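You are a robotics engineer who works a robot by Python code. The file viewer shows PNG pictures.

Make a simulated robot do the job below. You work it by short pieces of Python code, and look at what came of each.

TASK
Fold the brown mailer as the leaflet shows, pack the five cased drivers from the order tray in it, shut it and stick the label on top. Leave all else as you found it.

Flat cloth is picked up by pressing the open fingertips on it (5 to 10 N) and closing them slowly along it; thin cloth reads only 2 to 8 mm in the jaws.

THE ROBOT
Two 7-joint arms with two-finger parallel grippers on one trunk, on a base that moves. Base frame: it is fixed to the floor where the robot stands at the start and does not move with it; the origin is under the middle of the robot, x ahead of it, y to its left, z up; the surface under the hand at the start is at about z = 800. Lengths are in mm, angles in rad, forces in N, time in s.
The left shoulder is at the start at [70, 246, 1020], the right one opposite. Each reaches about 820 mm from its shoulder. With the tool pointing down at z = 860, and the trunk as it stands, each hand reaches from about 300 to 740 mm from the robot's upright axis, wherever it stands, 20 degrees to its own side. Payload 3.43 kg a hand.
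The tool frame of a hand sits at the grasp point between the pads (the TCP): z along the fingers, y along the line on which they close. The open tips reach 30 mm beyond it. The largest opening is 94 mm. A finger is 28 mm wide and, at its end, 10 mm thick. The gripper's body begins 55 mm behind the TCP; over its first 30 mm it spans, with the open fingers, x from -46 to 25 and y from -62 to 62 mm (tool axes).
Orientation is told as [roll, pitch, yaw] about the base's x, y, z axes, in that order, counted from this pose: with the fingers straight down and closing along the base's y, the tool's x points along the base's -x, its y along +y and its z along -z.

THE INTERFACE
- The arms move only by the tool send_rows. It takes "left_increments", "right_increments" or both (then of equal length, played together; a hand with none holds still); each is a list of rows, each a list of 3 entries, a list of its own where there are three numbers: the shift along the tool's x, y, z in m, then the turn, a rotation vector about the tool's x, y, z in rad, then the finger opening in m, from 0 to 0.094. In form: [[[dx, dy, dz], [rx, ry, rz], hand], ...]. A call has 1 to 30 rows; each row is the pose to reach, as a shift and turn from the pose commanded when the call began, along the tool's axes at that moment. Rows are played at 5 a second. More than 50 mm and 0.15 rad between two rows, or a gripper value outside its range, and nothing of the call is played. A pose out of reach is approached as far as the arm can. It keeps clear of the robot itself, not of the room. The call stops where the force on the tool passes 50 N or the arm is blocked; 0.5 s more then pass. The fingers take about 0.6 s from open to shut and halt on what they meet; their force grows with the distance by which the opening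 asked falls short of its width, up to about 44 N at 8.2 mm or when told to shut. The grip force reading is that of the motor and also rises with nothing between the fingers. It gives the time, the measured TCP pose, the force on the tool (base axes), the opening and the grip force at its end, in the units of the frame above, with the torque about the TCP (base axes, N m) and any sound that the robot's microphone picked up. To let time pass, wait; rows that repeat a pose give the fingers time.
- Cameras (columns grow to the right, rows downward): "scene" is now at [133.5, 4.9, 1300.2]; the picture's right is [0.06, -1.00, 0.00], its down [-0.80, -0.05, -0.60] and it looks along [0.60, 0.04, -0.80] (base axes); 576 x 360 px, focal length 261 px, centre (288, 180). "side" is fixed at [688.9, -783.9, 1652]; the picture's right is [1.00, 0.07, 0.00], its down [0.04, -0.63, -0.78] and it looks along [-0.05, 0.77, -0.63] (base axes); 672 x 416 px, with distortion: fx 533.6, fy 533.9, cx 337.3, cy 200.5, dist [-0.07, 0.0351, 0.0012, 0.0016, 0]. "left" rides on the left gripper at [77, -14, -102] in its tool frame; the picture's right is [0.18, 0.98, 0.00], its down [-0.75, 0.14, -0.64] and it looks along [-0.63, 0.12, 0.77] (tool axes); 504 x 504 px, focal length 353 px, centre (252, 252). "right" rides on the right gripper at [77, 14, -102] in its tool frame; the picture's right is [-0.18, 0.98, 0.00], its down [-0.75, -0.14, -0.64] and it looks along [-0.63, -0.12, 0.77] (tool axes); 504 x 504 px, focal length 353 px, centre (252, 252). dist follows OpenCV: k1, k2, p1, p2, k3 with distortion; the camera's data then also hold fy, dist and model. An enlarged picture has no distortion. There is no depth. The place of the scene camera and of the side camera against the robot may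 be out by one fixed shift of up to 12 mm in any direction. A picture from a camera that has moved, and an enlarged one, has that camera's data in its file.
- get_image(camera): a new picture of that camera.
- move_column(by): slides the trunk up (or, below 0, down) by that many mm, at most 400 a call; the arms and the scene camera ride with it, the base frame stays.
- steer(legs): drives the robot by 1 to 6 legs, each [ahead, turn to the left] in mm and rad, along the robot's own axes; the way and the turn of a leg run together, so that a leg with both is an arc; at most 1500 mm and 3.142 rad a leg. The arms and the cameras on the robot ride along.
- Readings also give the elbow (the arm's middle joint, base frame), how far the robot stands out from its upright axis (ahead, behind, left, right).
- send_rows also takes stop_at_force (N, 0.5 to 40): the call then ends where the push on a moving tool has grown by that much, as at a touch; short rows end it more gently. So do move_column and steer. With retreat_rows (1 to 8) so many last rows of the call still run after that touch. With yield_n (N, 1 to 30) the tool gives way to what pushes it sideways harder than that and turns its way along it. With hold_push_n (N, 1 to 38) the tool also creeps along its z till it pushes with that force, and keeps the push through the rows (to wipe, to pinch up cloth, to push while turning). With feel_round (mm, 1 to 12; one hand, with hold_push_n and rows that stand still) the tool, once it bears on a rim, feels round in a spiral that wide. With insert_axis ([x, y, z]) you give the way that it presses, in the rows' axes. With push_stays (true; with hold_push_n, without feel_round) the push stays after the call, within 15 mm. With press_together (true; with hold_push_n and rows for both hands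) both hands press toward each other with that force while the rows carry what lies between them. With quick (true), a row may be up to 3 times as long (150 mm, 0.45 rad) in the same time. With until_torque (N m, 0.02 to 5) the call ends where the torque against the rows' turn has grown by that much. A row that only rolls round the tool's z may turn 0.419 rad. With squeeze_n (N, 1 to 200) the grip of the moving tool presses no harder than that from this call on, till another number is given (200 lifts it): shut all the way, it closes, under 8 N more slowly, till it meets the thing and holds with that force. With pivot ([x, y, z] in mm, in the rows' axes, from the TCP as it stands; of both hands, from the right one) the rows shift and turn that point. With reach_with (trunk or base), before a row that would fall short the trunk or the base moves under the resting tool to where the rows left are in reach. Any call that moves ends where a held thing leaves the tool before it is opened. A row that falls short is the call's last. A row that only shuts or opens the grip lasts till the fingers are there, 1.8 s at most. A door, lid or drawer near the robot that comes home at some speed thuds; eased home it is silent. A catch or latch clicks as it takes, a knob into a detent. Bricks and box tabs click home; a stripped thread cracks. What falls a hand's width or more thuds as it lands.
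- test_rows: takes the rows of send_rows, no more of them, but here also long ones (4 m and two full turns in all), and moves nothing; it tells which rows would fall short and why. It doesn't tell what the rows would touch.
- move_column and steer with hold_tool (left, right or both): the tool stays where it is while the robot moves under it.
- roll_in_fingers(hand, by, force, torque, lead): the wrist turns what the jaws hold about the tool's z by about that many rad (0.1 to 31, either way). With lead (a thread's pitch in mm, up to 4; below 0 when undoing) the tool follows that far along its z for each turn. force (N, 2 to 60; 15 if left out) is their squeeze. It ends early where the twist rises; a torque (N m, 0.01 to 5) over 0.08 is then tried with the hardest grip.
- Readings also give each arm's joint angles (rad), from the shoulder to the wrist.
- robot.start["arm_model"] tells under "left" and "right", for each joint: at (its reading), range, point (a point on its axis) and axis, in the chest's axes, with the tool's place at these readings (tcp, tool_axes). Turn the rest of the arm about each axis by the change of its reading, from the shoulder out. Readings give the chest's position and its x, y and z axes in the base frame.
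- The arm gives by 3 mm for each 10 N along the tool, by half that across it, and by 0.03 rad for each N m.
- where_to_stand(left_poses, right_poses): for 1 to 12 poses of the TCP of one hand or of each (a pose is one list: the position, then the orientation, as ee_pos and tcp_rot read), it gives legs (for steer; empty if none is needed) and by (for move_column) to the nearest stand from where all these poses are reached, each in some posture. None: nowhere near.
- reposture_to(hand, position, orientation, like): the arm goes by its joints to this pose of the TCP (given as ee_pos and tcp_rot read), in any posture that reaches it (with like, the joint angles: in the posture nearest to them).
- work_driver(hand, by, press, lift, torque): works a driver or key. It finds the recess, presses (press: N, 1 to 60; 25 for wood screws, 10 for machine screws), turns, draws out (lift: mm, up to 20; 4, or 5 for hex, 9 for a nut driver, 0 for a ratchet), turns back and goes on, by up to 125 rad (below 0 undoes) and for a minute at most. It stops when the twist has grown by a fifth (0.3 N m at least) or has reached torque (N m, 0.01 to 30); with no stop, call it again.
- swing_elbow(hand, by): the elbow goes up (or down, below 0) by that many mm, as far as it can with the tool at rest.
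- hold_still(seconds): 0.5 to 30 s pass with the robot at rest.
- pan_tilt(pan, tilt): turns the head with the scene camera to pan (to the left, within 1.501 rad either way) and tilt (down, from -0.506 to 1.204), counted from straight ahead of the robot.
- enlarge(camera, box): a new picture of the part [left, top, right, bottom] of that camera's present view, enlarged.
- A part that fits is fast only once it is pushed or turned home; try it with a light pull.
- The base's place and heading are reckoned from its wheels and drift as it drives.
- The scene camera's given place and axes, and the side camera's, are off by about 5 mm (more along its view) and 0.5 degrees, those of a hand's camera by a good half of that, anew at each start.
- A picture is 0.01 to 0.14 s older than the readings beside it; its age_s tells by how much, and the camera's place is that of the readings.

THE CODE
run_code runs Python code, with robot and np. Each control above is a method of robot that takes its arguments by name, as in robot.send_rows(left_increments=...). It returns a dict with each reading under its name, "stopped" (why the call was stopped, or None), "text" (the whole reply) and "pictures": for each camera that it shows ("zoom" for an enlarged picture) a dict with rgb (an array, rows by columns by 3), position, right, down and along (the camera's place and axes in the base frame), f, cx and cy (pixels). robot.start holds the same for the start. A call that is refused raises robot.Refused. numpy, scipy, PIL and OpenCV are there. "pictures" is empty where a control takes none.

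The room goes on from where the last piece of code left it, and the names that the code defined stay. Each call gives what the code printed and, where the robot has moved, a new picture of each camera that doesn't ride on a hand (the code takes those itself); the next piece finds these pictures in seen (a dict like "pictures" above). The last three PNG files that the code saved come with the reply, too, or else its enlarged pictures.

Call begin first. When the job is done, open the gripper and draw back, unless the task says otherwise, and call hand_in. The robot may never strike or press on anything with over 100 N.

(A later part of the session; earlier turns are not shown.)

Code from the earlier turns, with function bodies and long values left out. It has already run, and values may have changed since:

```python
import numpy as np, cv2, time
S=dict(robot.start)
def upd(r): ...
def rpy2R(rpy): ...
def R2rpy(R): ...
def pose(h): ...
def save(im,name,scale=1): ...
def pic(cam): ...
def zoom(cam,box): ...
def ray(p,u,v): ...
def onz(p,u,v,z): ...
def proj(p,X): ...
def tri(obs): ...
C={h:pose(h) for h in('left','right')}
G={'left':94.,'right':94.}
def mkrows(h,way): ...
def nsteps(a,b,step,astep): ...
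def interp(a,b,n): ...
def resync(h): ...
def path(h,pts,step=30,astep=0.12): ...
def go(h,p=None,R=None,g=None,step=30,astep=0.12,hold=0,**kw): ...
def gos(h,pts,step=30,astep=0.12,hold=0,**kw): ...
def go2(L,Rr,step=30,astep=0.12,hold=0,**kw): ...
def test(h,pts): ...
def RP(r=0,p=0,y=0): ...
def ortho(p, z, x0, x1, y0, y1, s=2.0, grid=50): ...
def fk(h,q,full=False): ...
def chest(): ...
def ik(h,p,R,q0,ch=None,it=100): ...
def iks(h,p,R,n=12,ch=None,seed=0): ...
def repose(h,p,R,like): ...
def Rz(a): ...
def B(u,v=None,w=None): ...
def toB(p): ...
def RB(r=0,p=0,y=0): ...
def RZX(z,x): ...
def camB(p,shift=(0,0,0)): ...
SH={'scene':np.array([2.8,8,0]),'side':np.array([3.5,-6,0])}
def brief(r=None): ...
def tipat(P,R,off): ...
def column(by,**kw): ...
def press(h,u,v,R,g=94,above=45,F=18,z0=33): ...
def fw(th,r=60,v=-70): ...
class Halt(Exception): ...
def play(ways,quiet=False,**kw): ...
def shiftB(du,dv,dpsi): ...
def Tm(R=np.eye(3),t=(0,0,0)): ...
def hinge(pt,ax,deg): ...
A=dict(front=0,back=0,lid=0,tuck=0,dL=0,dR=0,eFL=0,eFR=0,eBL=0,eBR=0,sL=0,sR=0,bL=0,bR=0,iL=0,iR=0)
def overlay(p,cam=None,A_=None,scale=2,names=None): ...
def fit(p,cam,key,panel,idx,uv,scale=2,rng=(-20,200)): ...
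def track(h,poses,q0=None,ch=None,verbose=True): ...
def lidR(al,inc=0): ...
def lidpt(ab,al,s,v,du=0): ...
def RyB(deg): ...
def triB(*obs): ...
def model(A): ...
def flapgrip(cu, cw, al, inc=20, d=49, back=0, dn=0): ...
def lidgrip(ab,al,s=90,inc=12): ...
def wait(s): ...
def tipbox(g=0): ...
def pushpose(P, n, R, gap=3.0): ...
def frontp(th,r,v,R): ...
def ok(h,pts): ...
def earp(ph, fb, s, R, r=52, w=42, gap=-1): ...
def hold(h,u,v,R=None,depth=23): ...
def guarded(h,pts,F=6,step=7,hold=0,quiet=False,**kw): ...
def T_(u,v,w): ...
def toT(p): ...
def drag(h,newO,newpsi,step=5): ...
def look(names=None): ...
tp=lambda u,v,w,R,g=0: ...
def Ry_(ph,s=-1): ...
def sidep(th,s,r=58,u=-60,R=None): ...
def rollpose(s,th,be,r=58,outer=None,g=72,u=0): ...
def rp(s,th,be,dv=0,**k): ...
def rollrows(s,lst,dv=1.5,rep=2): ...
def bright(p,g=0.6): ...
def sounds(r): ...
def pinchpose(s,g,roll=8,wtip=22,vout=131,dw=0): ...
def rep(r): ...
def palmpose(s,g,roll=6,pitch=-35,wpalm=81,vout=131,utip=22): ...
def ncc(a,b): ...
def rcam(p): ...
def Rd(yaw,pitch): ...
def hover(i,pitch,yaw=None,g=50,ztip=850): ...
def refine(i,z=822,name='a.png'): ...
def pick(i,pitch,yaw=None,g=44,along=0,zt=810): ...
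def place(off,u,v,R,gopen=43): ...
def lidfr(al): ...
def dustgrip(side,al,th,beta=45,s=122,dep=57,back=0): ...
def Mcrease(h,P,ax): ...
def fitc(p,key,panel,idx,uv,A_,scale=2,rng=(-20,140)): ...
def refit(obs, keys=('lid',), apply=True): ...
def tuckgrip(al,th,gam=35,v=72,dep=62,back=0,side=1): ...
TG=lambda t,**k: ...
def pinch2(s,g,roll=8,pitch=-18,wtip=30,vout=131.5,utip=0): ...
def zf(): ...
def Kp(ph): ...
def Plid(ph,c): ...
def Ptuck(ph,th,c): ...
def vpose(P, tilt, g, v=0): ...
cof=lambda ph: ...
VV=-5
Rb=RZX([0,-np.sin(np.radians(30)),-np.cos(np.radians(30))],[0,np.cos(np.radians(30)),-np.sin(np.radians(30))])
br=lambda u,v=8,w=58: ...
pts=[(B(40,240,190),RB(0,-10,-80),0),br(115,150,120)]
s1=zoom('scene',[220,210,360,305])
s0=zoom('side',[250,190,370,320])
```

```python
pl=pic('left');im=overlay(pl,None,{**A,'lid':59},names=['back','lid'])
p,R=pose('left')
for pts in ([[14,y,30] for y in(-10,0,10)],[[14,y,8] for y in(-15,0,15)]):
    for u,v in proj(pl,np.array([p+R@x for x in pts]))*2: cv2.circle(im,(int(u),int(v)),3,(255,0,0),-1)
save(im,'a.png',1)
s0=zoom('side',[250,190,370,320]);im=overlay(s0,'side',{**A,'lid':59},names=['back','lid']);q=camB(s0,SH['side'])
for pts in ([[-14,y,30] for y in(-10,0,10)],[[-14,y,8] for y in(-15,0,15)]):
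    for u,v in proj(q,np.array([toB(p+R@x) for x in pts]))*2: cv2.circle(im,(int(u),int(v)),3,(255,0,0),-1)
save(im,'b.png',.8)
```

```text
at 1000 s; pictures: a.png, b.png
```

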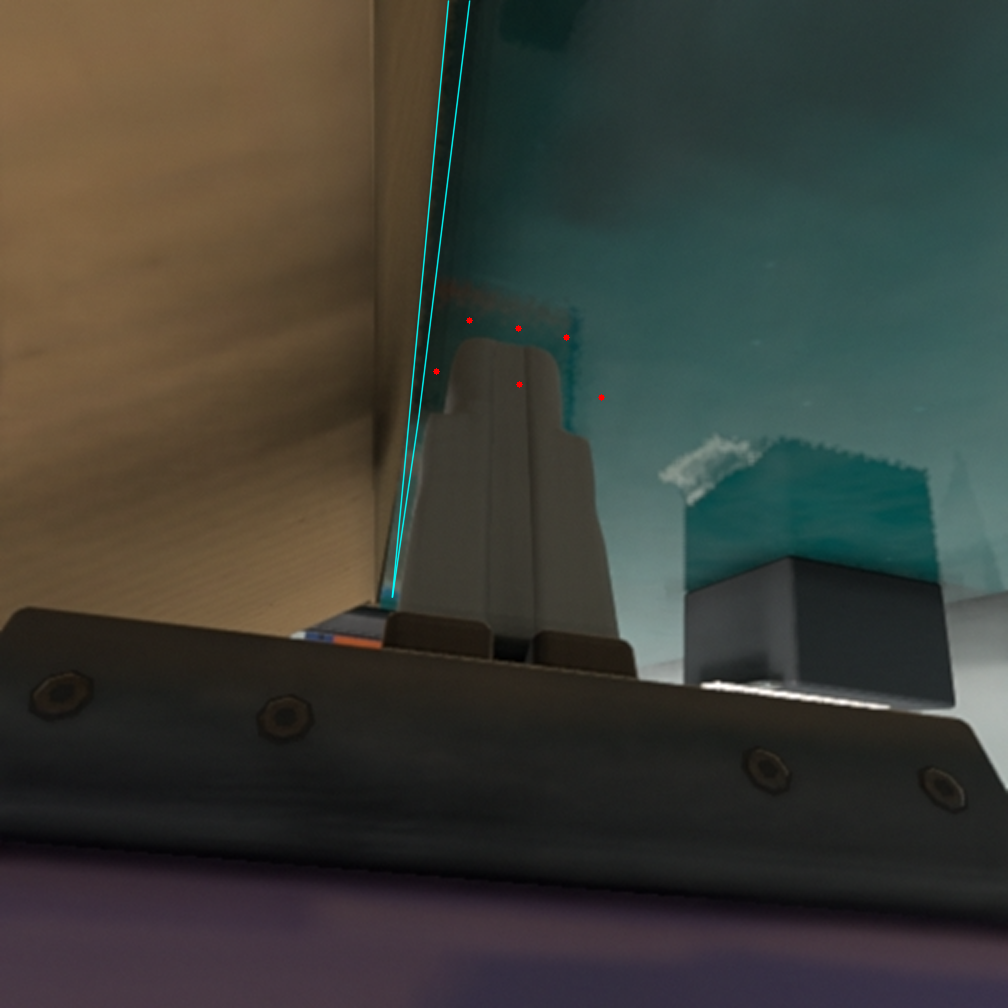

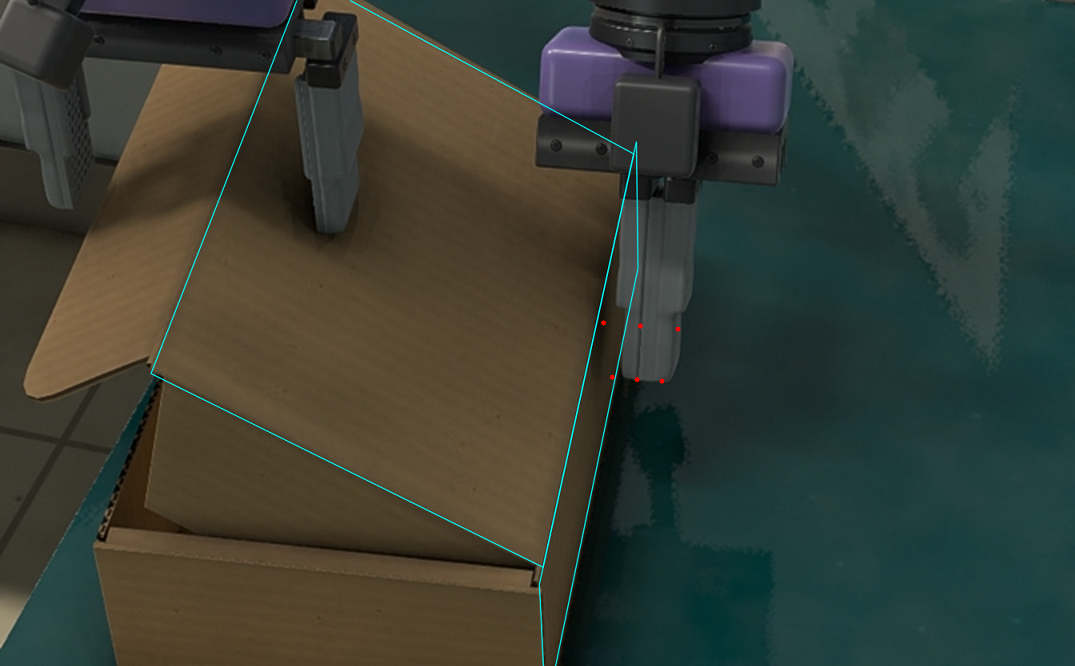

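```python
guarded('left',[br(96,8,56)],F=3,step=2,hold=2)
def fingers(im,p_,h,cam=None,scale=2):
    q=camB(p_,SH.get(cam,(0,0,0)));p,R=pose(h);g=S[h+'_width']
    for s in(-1,1):
        pts=np.array([toB(p+R@[x,s*(g/2+y),z]) for x,y,z in((13,0,-20),(13,0,30),(-13,0,30),(-13,9,30),(13,9,30),(13,0,30))])
        cv2.polylines(im,[np.round((proj(q,pts)*scale-.5)*8).astype(np.int32)],False,(255,0,0),1,cv2.LINE_AA,3)
    return im
s0=zoom('side',[190,190,350,320]);im=overlay(s0,'side',{**A,'lid':58.3,'tuck':64.5},names=['back','lid','tuck','front'])
fingers(im,s0,'left','side');fingers(im,s0,'right','side');save(im,'b.png',1)
save(bright(pic('left')),'c.png',1.5)
pr=rcam(pic('right'));im=overlay(pr,None,{**A,'lid':58.3,'tuck':64.5},names=['back','lid','tuck','front']);fingers(im,pr,'right');save(im,'a.png',1)
```

```text
L box=[96.2 22.8 81.9] rpyB=[  0.1 -29.8 -89.5] F=[-1.2 -0.2  0.5] w=0.1 gf=33.5
R box=[-68.3  -4.5 172. ] rpyB=[-0.3 -0.1 89.8] F=[ 1.5 -0.3  1.3] w=94.1 gf=0.9
  >> stops so far: 1, the hardest at 52 N
at 1002 s; pictures: scene, side, b.png, c.png, a.png
```

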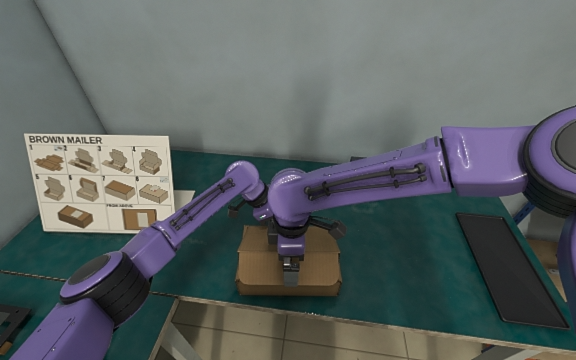

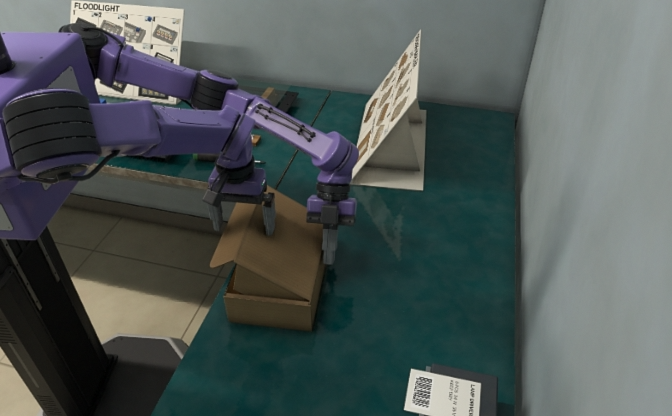

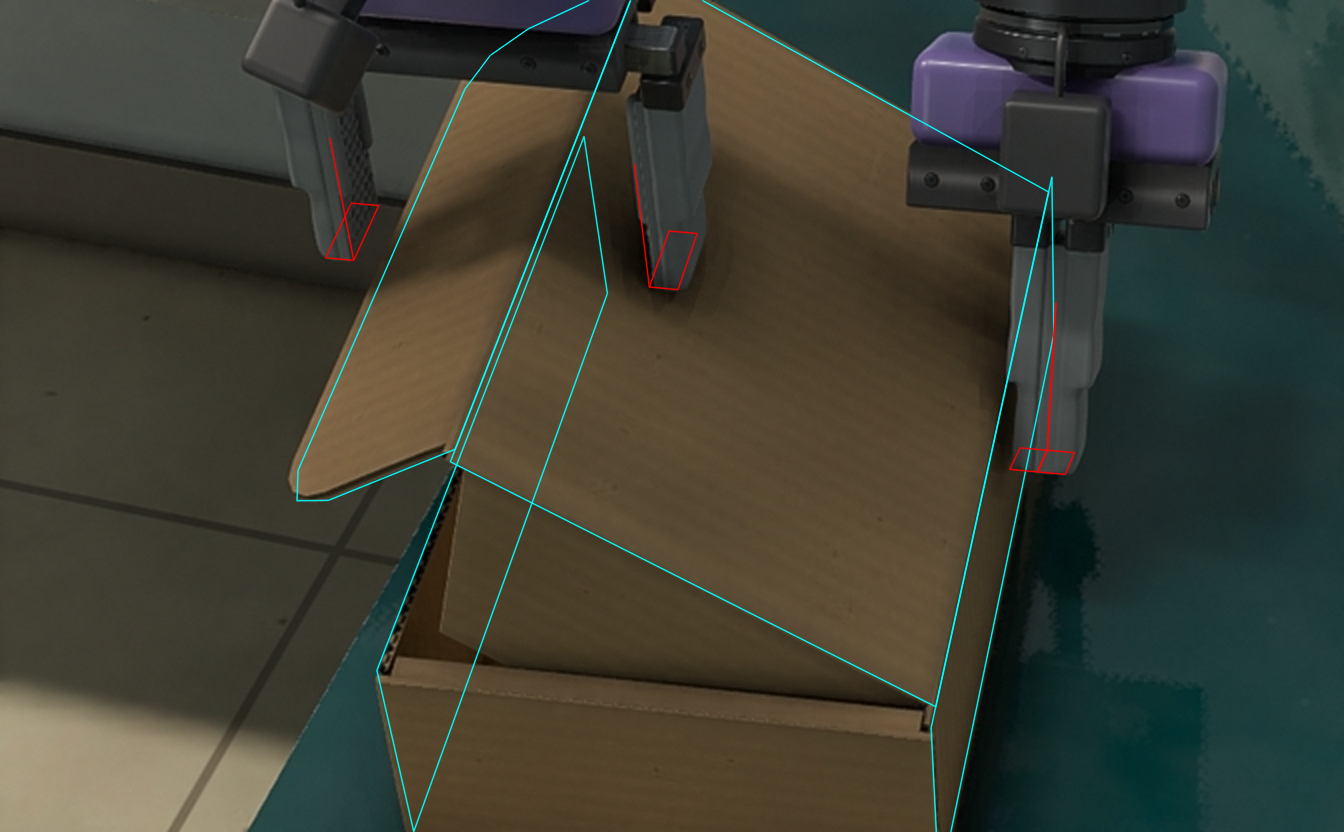

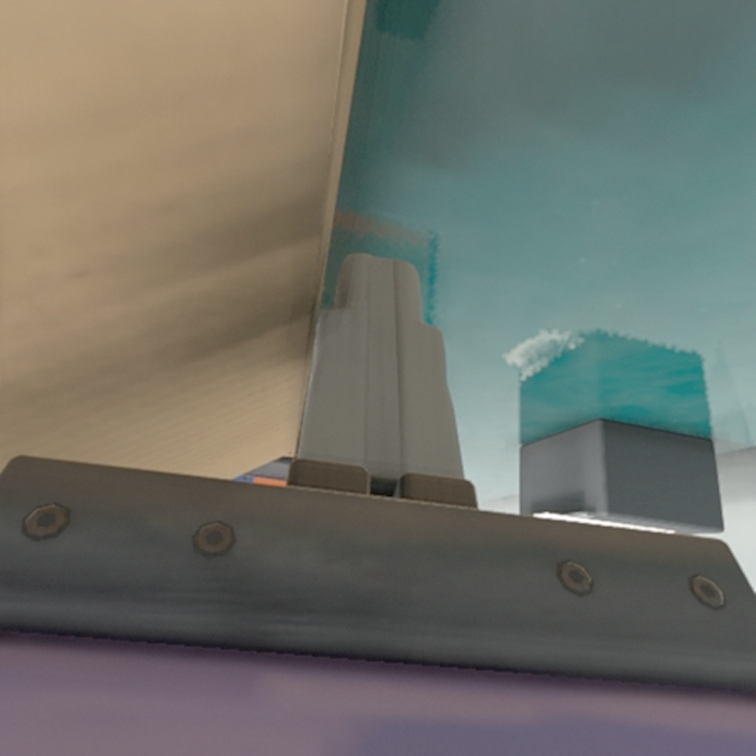

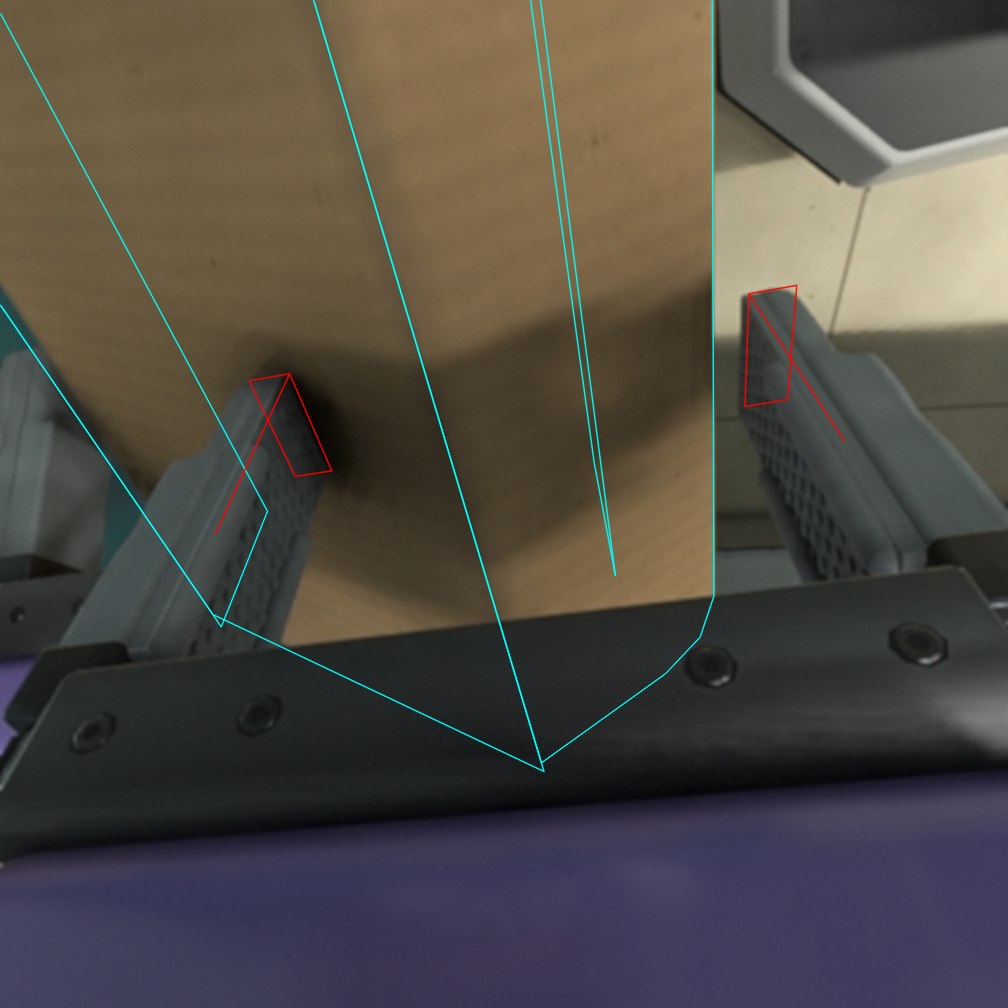

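```python
def vblock(ph,th,c1=36,c2=44):
    a=Plid(ph,c1);b=Ptuck(ph,th,c2);d=a-b
    return vpose(a,np.degrees(np.arctan2(d[1],d[0])),float(np.linalg.norm(d)),VV)
seq=[(30,56),(30,66),(29.7,75),(29.4,83.5),(29.2,91),(29,98),(28.8,105)]
w=[vblock(*s) for s in seq]
for s,x in zip(seq,w): print(s,toB(x[0]),round(x[2],1),np.degrees(np.arccos(-x[1][2,2])).round(1))
ok('right',w+[vblock(20,103)])
go('right',*w[0],astep=0.05,step=5,hold=2,quiet=True)
for x in w[1:]:
    r=play({'right':[x,x]},quiet=True);rep(r)
    if np.linalg.norm(S['right_ft_force'])>14: break
r=wait(0.5);rep(r)
s0=zoom('side',[190,190,350,320]);im=overlay(s0,'side',{**A,'lid':61,'tuck':104},names=['back','lid','tuck','front'])
fingers(im,s0,'right','side');save(im,'b.png',1)
s1=zoom('scene',[220,210,360,305]);save(bright(s1),'c.png',2)
save(bright(pic('right')),'a.png',1.5)
```

```text
(30, 56) [-60.6  -5.  170.8] 73.1 0.9
(30, 66) [-61.7  -5.  167.2] 70.0 6.6
(29.7, 75) [-62.8  -5.  163.3] 66.7 12.0
(29.4, 83.5) [-63.3  -5.  159.6] 63.2 17.2
(29.2, 91) [-63.4  -5.  156.7] 59.9 21.8
(29, 98) [-63.3  -5.  154. ] 56.6 26.1
(28.8, 105) [-63.   -5.  151.5] 53.0 30.6
0.1 33.7 | 70.1 0.4 [96.2 22.7 81.8] [-62.6  -3.7 167.4] [0.2, -0.3, 0.0] [-1.3, -0.3, 1.2] [0.02, -0.01, 0.01] [0.0, 0.05, -0.01] []
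0.1 34.1 | 67.2 0.6 [95.9 22.9 82. ] [-62.6  -4.5 162.9] [-0.1, -0.5, 0.0] [-1.7, 0.3, 1.4] [0.01, -0.01, 0.0] [0.04, 0.08, -0.03] []
0.1 34.6 | 63.2 0.5 [95.7 22.1 83.3] [-64.3  -4.5 160.2] [-0.9, 0.3, 0.3] [-2.0, -0.2, 0.8] [0.02, -0.01, -0.02] [-0.02, 0.14, -0.01] []
0.1 33.9 | 60.6 1.0 [96.  21.9 83.1] [-64.2  -5.2 157.5] [0.1, -0.6, 0.1] [-2.2, -0.3, 1.7] [-0.01, 0.01, 0.02] [-0.01, 0.16, 0.0] []
0.1 34.1 | 56.7 1.2 [96.1 21.9 83.1] [-63.4  -5.2 153.7] [0.8, 0.4, -0.4] [-3.2, 0.0, 2.4] [-0.01, -0.03, -0.06] [0.0, 0.14, 0.02] []
0.1 33.8 | 53.0 1.2 [96.1 21.9 83.1] [-64.2  -5.1 151.9] [1.3, -0.8, 0.0] [-3.9, 1.3, 1.3] [-0.03, -0.05, 0.0] [0.04, 0.12, -0.01] []
0.1 34.1 | 53.1 0.9 [96.1 21.9 83.1] [-64.3  -5.1 151.9] [1.2, 0.2, -0.6] [-3.4, 0.9, 1.7] [-0.02, -0.01, 0.01] [0.01, 0.16, 0.0] []
at 1008 s; pictures: scene, side, b.png, c.png, a.png
```

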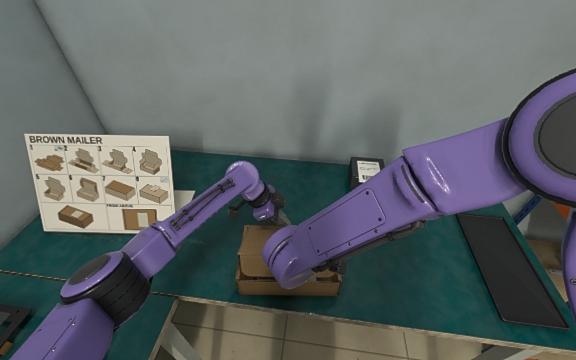

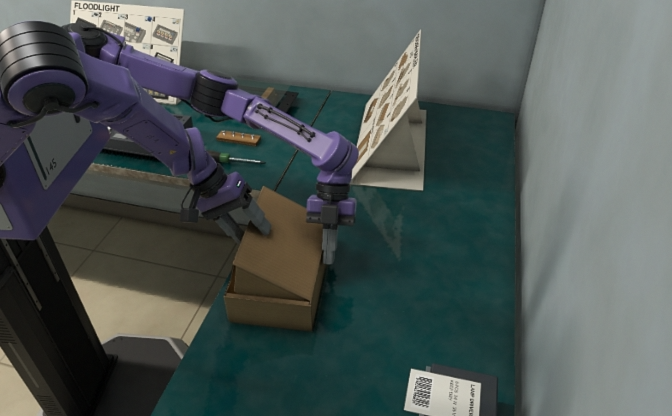

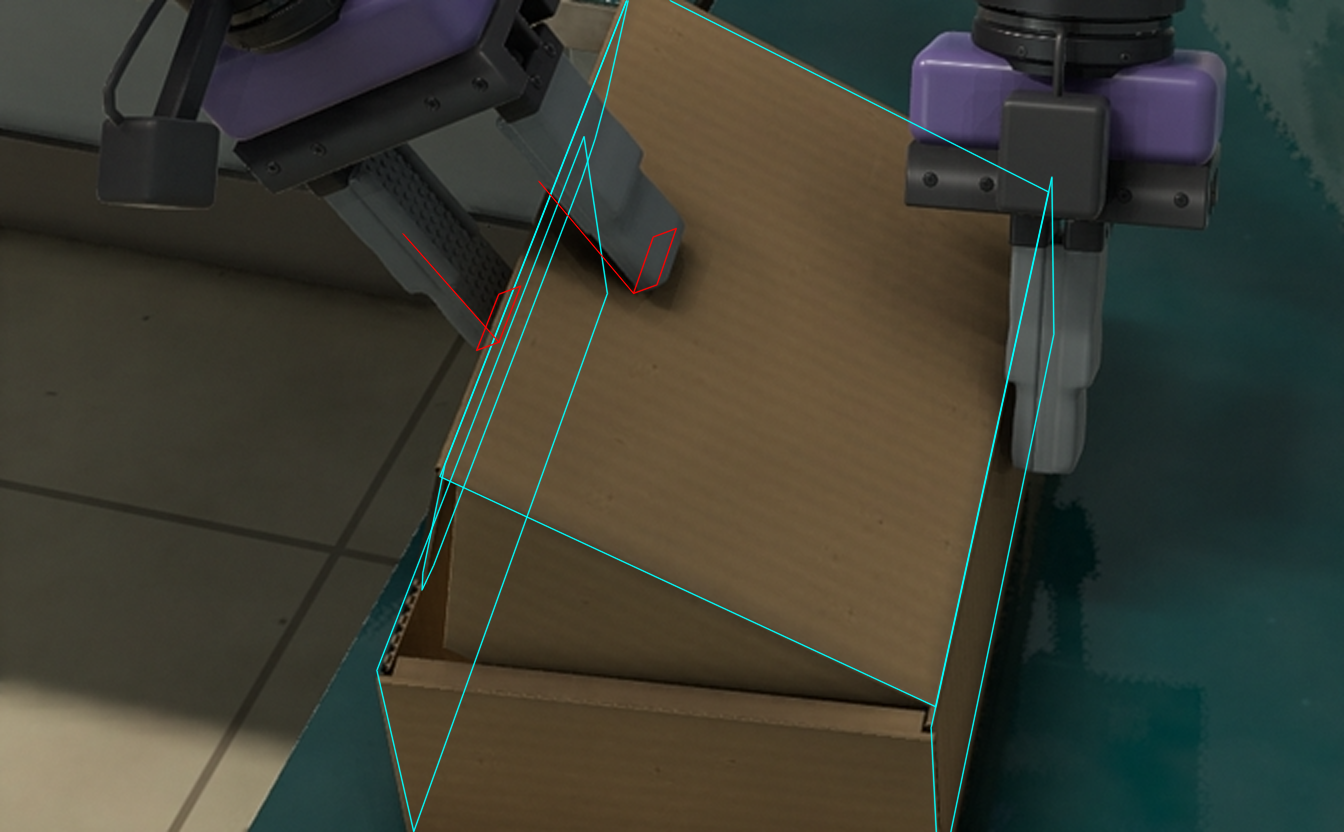

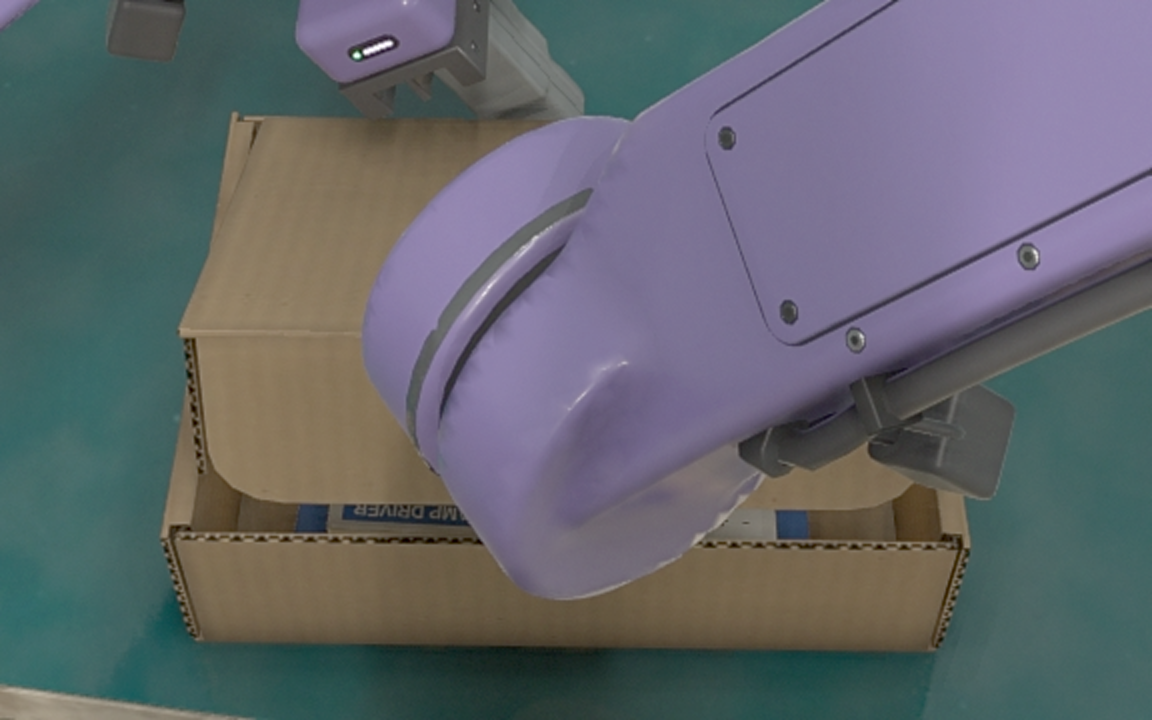

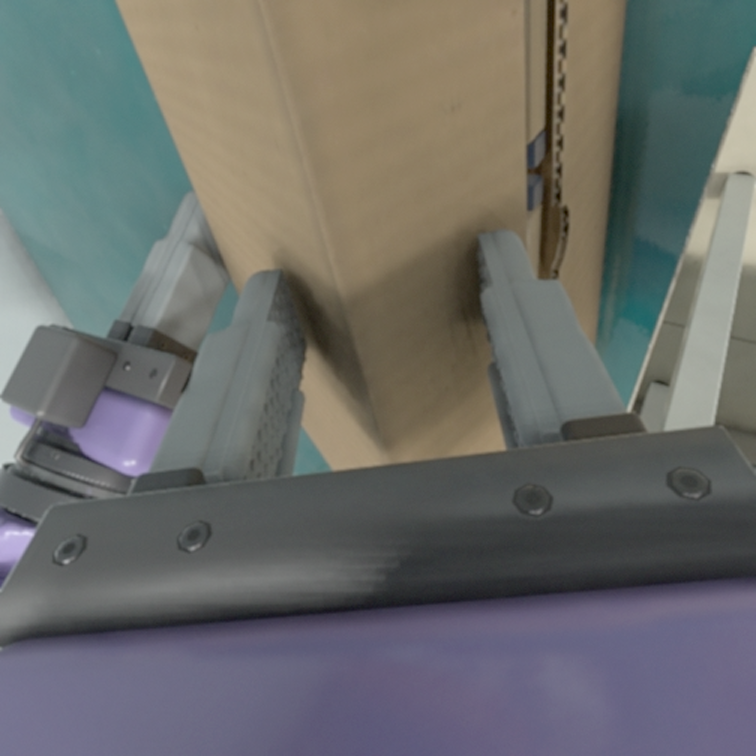

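```python
g=G['right']
w=[vblock(ph,105)[:2]+(g,) for ph in np.arange(28,20.9,-1)]
r=play({'right':w+[w[-1]]*2},stop_at_force=4);rep(r)
s0=zoom('side',[190,190,350,320]);im=overlay(s0,'side',{**A,'lid':68,'tuck':103},names=['back','lid','tuck','front'])
fingers(im,s0,'right','side');save(im,'b.png',1)
s1=zoom('scene',[220,210,360,305]);save(bright(s1),'c.png',2)
save(bright(pic('right')),'a.png',1.5)
```

```text
L box=[96.1 22.  83.1] rpyB=[  0.2 -29.8 -89.5] F=[ 0.9 -0.2 -1. ] w=0.1 gf=34.0
R box=[-70.7  -4.4 130.9] rpyB=[-38.4  -0.1  90. ] F=[-2.1 -0.6  0.6] w=53.1 gf=1.6
  >> stops so far: 1, the hardest at 52 N
0.1 34.0 | 53.1 1.6 [96.1 22.  83.1] [-70.7  -4.4 130.9] [0.9, -0.3, -1.0] [-2.1, -0.5, 0.6] [0.01, 0.0, -0.01] [0.03, 0.04, -0.01] []
at 1011 s; pictures: scene, side, b.png, c.png, a.png
```

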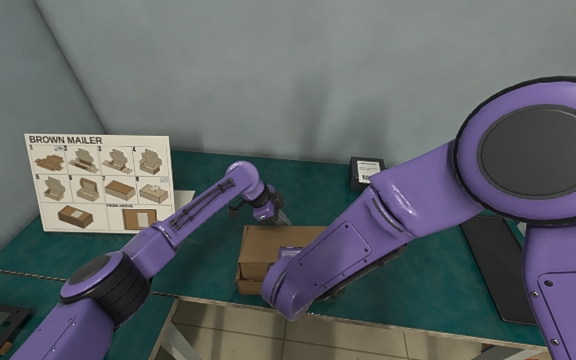

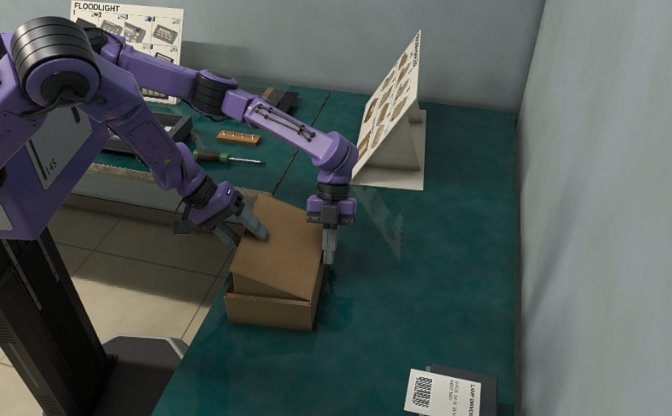

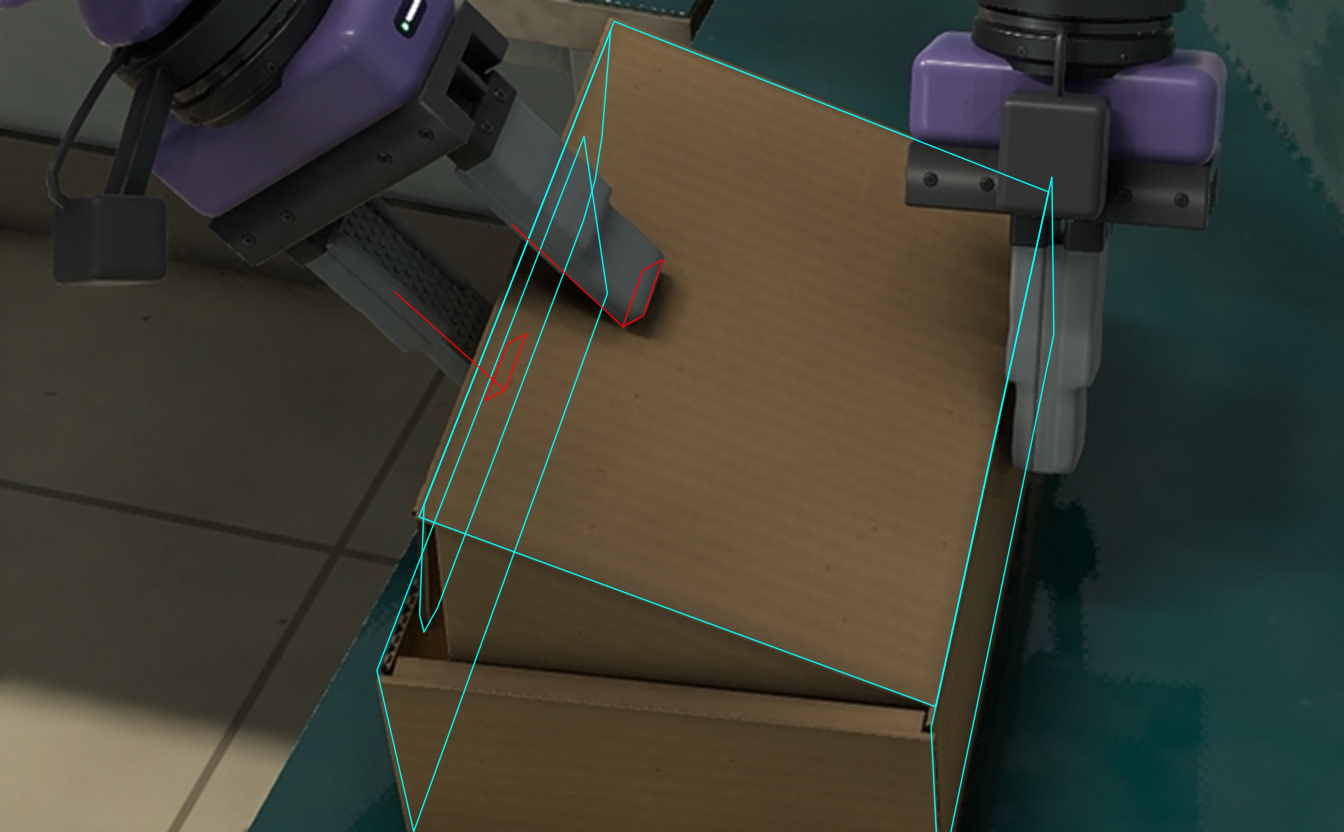

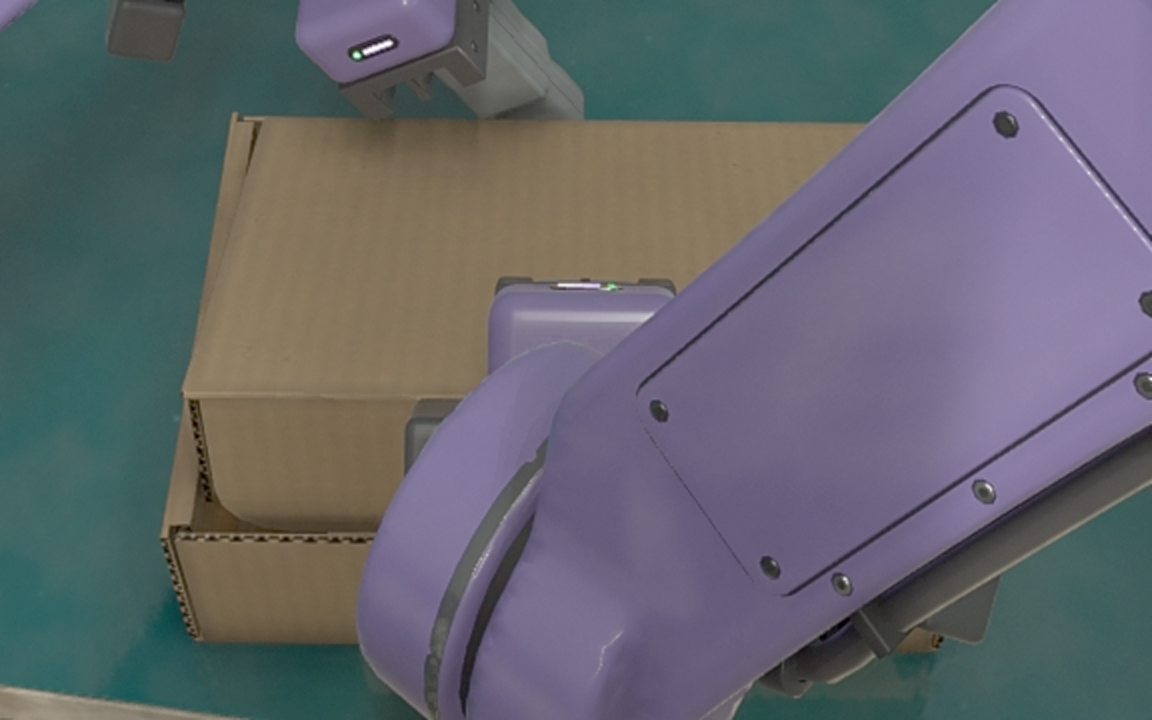

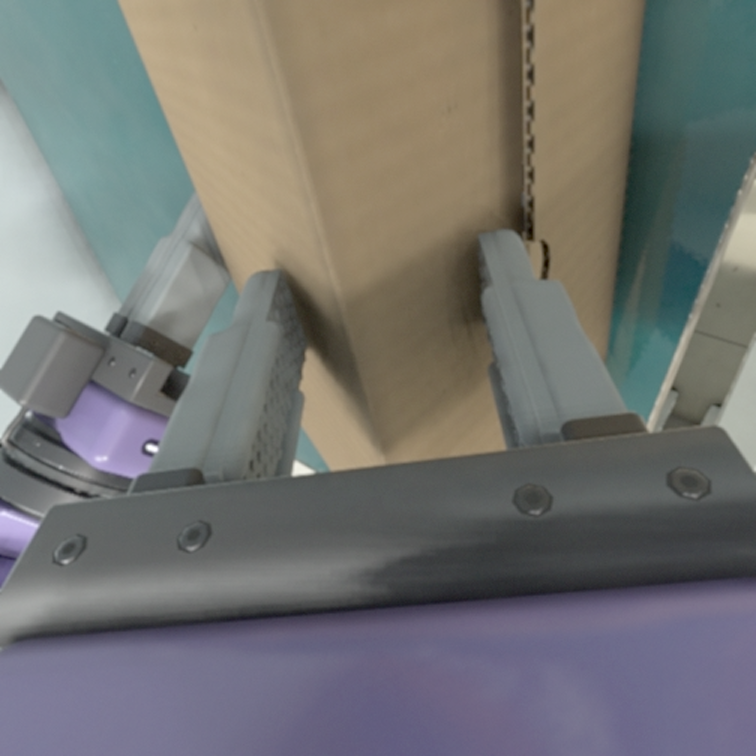

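```python
g=G['right']
w=[vpose(Plid(ph,36),t,g,VV) for ph,t in zip(np.linspace(20.5,19,8),np.linspace(34,4,8))]
r=play({'right':w+[w[-1]]},stop_at_force=6);rep(r)
a=bright(pic('right'))
if not r['stopped']:
    w=[vpose(Plid(ph,36),0,g,VV) for ph in np.arange(17.5,2.4,-1.5)]
    r=play({'right':w+[w[-1]]*2},stop_at_force=8);rep(r)
s0=zoom('side',[190,190,350,320]);save(s0,'b.png',1.6)
save(np.hstack([a,bright(pic('right'))]),'a.png',1.4)
```

```text
L box=[96. 22. 83.] rpyB=[  0.2 -29.8 -89.5] F=[-0.5  0.2 -0.3] w=0.1 gf=33.6
R box=[-60.7  -3.5 149. ] rpyB=[-4.  -0.1 89.9] F=[ 0.1 -1.2  3.2] w=52.8 gf=0.4
  >> stops so far: 1, the hardest at 52 N
0.1 33.6 | 52.8 0.4 [96. 22. 83.] [-60.7  -3.5 149. ] [-0.5, 0.2, -0.3] [0.0, -1.2, 3.2] [-0.02, -0.01, -0.02] [-0.02, -0.09, -0.02] []
L box=[96.1 22.  82.9] rpyB=[  0.2 -29.8 -89.5] F=[-0.1 -0.   0.2] w=0.1 gf=34.3
R box=[-66.1  -3.5 115.1] rpyB=[-0.1  0.  89.9] F=[-0.4 -0.6  2.7] w=52.9 gf=0.1
  >> stops so far: 1, the hardest at 52 N
0.1 34.3 | 52.9 0.1 [96.1 22.  82.9] [-66.1  -3.5 115.1] [-0.1, 0.0, 0.2] [-0.4, -0.6, 2.7] [0.03, -0.02, 0.01] [0.01, -0.01, -0.01] []
at 1016 s; pictures: scene, side, b.png, a.png
```

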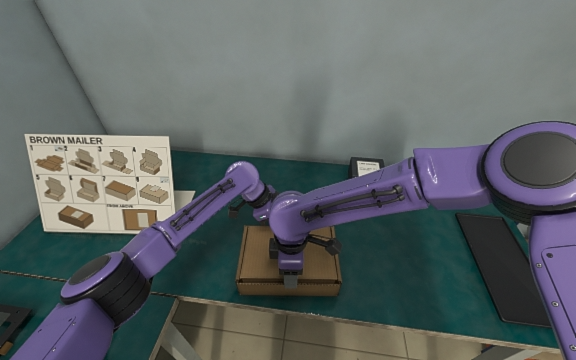

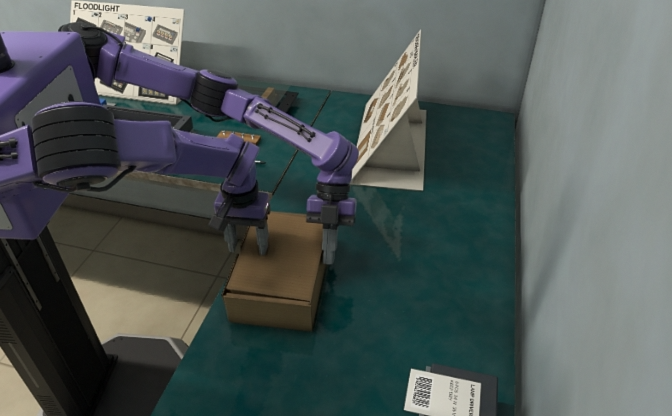

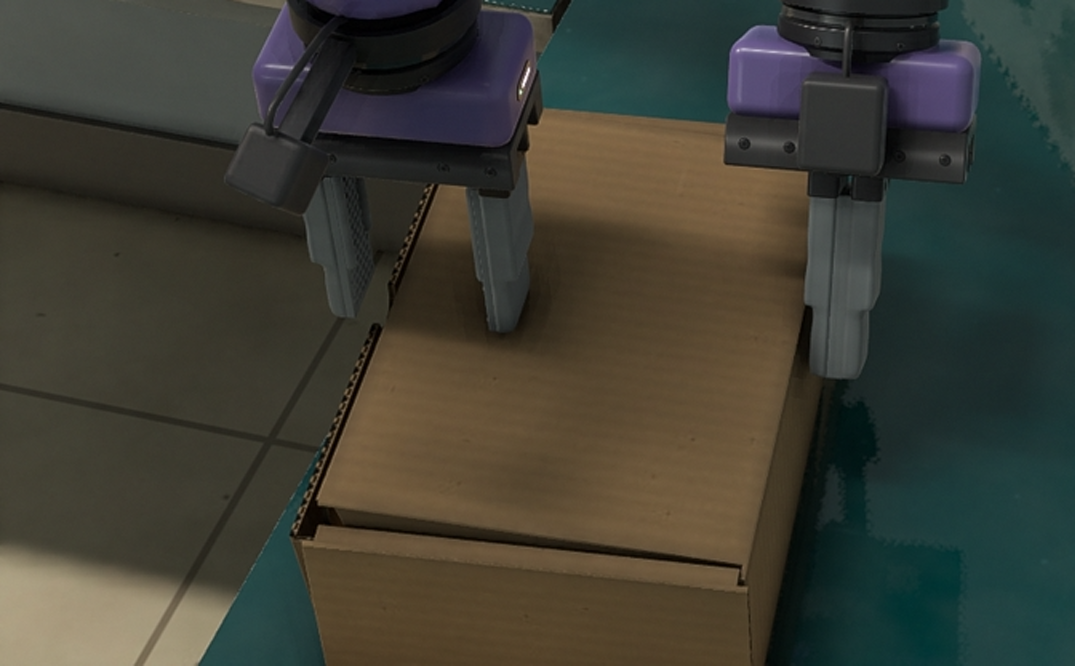

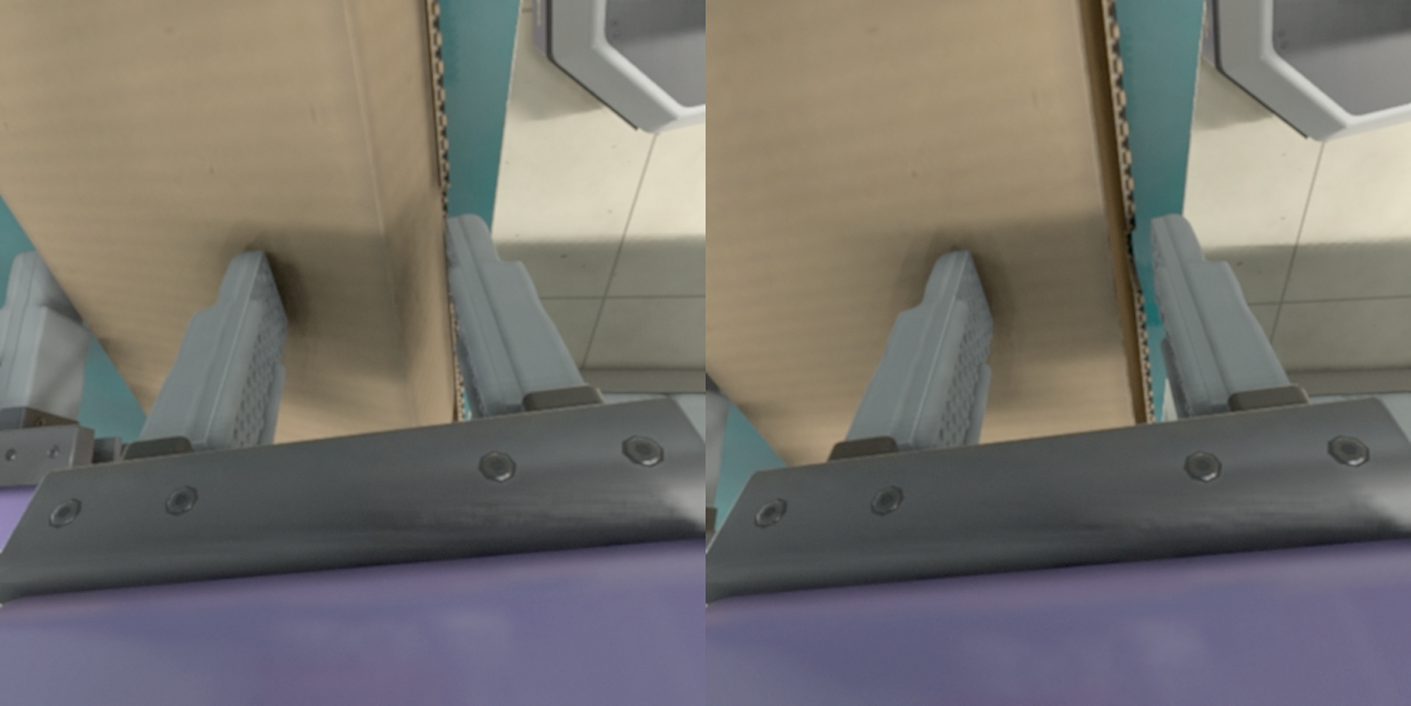

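```python
p,R=C['right']
for dz in(3,6,8):
    r=go('right',p+[0,0,-dz],step=1.5,hold=2,quiet=True);rep(r)
    if S['right_ft_force'][2]>6: break
s0=zoom('side',[205,200,345,335]);save(s0,'b.png',1.6)
s1=zoom('scene',[220,210,360,305]);save(bright(s1),'c.png',2)
```

```text
0.1 33.6 | 52.8 0.1 [96.1 22.  83. ] [-67.4  -4.9 111.1] [0.0, -0.1, -0.2] [-1.1, 0.0, 1.9] [-0.04, -0.01, 0.0] [-0.03, -0.03, 0.0] []
0.1 34.3 | 52.9 0.1 [96.1 22.  83. ] [-67.1  -3.9 108.9] [0.9, -0.1, 0.5] [-0.9, 1.2, 1.3] [0.01, 0.03, 0.01] [0.01, -0.01, -0.02] []
0.1 34.0 | 52.9 0.0 [96.1 22.  83. ] [-66.5  -4.1 107.7] [0.2, 0.1, 0.9] [-1.2, 0.3, 2.3] [0.0, 0.01, 0.02] [0.0, 0.0, -0.06] []
at 1019 s; pictures: scene, side, b.png, c.png
```

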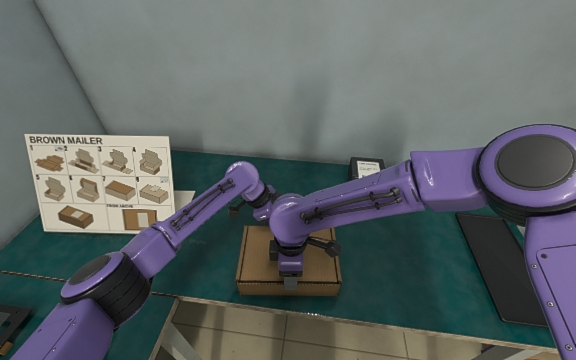

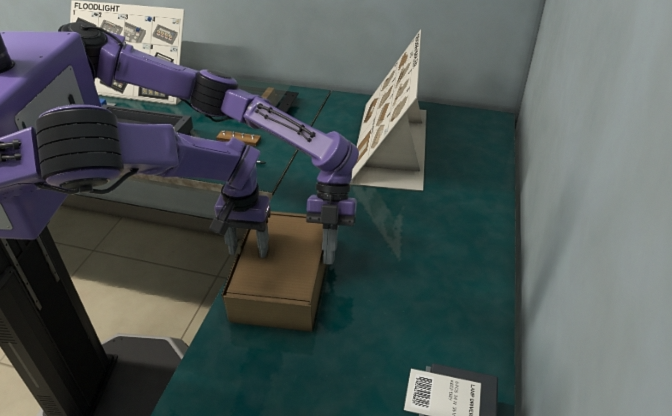

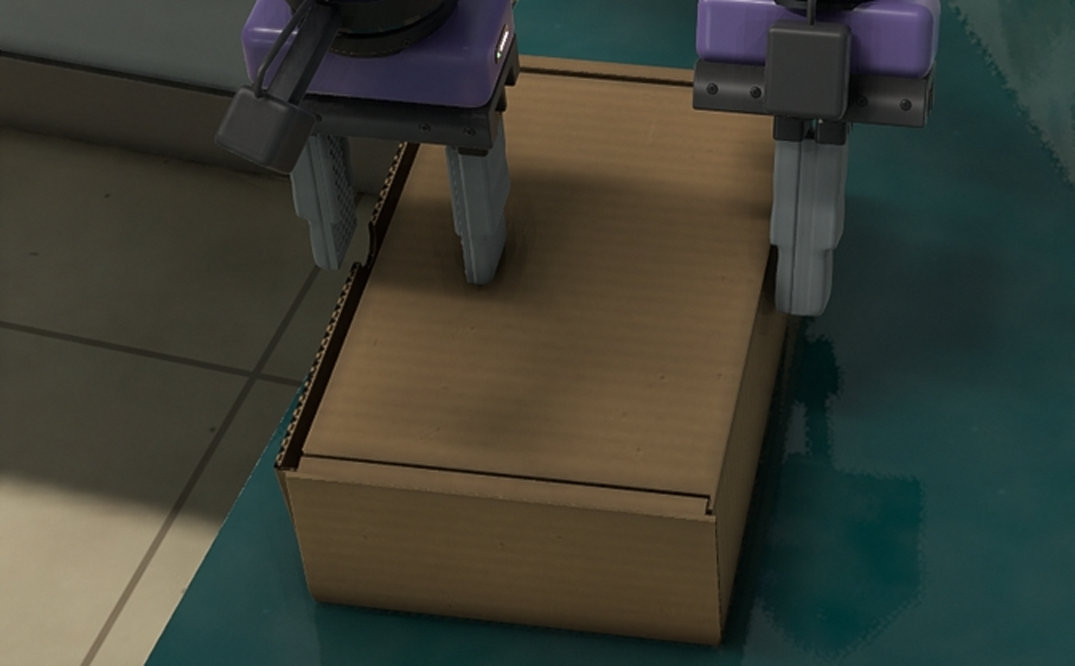

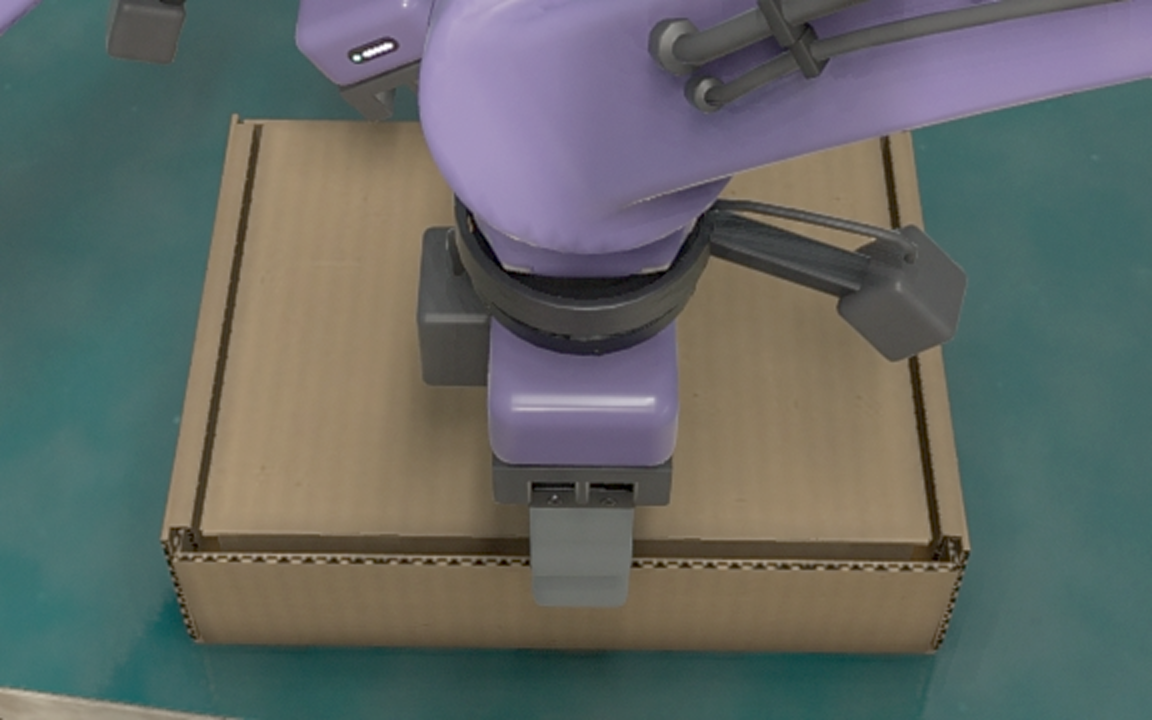

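```python
r=go('right',C['right'][0]+[0,0,-1.5],step=1.5,hold=2,quiet=True);rep(r)
r=wait(15);rep(r)
p,R=pose('right')
r=go('right',p+[0,0,25],R,step=3,hold=3,quiet=True);rep(r)
wait(2)
s0=zoom('side',[205,200,345,335]);save(overlay(s0,'side',{**A,'lid':90,'tuck':90,'front':90},names=['lid','front','sR']),'b.png',.9)
save(bright(pic('right')),'a.png',1.4)
```

```text
0.1 34.3 | 52.9 0.0 [96.2 22.  82.9] [-66.6  -5.1 105.9] [0.5, 0.2, 0.6] [-0.2, -0.8, 0.5] [0.02, 0.01, -0.04] [0.02, -0.03, -0.02] []
0.1 34.4 | 52.9 0.1 [96.2 22.  82.9] [-66.6  -5.1 105.8] [-0.7, 0.8, -0.9] [-0.6, 0.0, 1.3] [-0.01, 0.01, 0.0] [0.01, 0.02, -0.02] []
0.1 34.1 | 52.9 0.0 [95.3 21.8 82.6] [-65.6  -4.5 130.3] [-0.5, -0.3, -0.2] [-0.4, -0.3, -0.3] [-0.01, 0.0, -0.02] [-0.01, -0.04, 0.01] []
at 1039 s; pictures: scene, side, b.png, a.png
```

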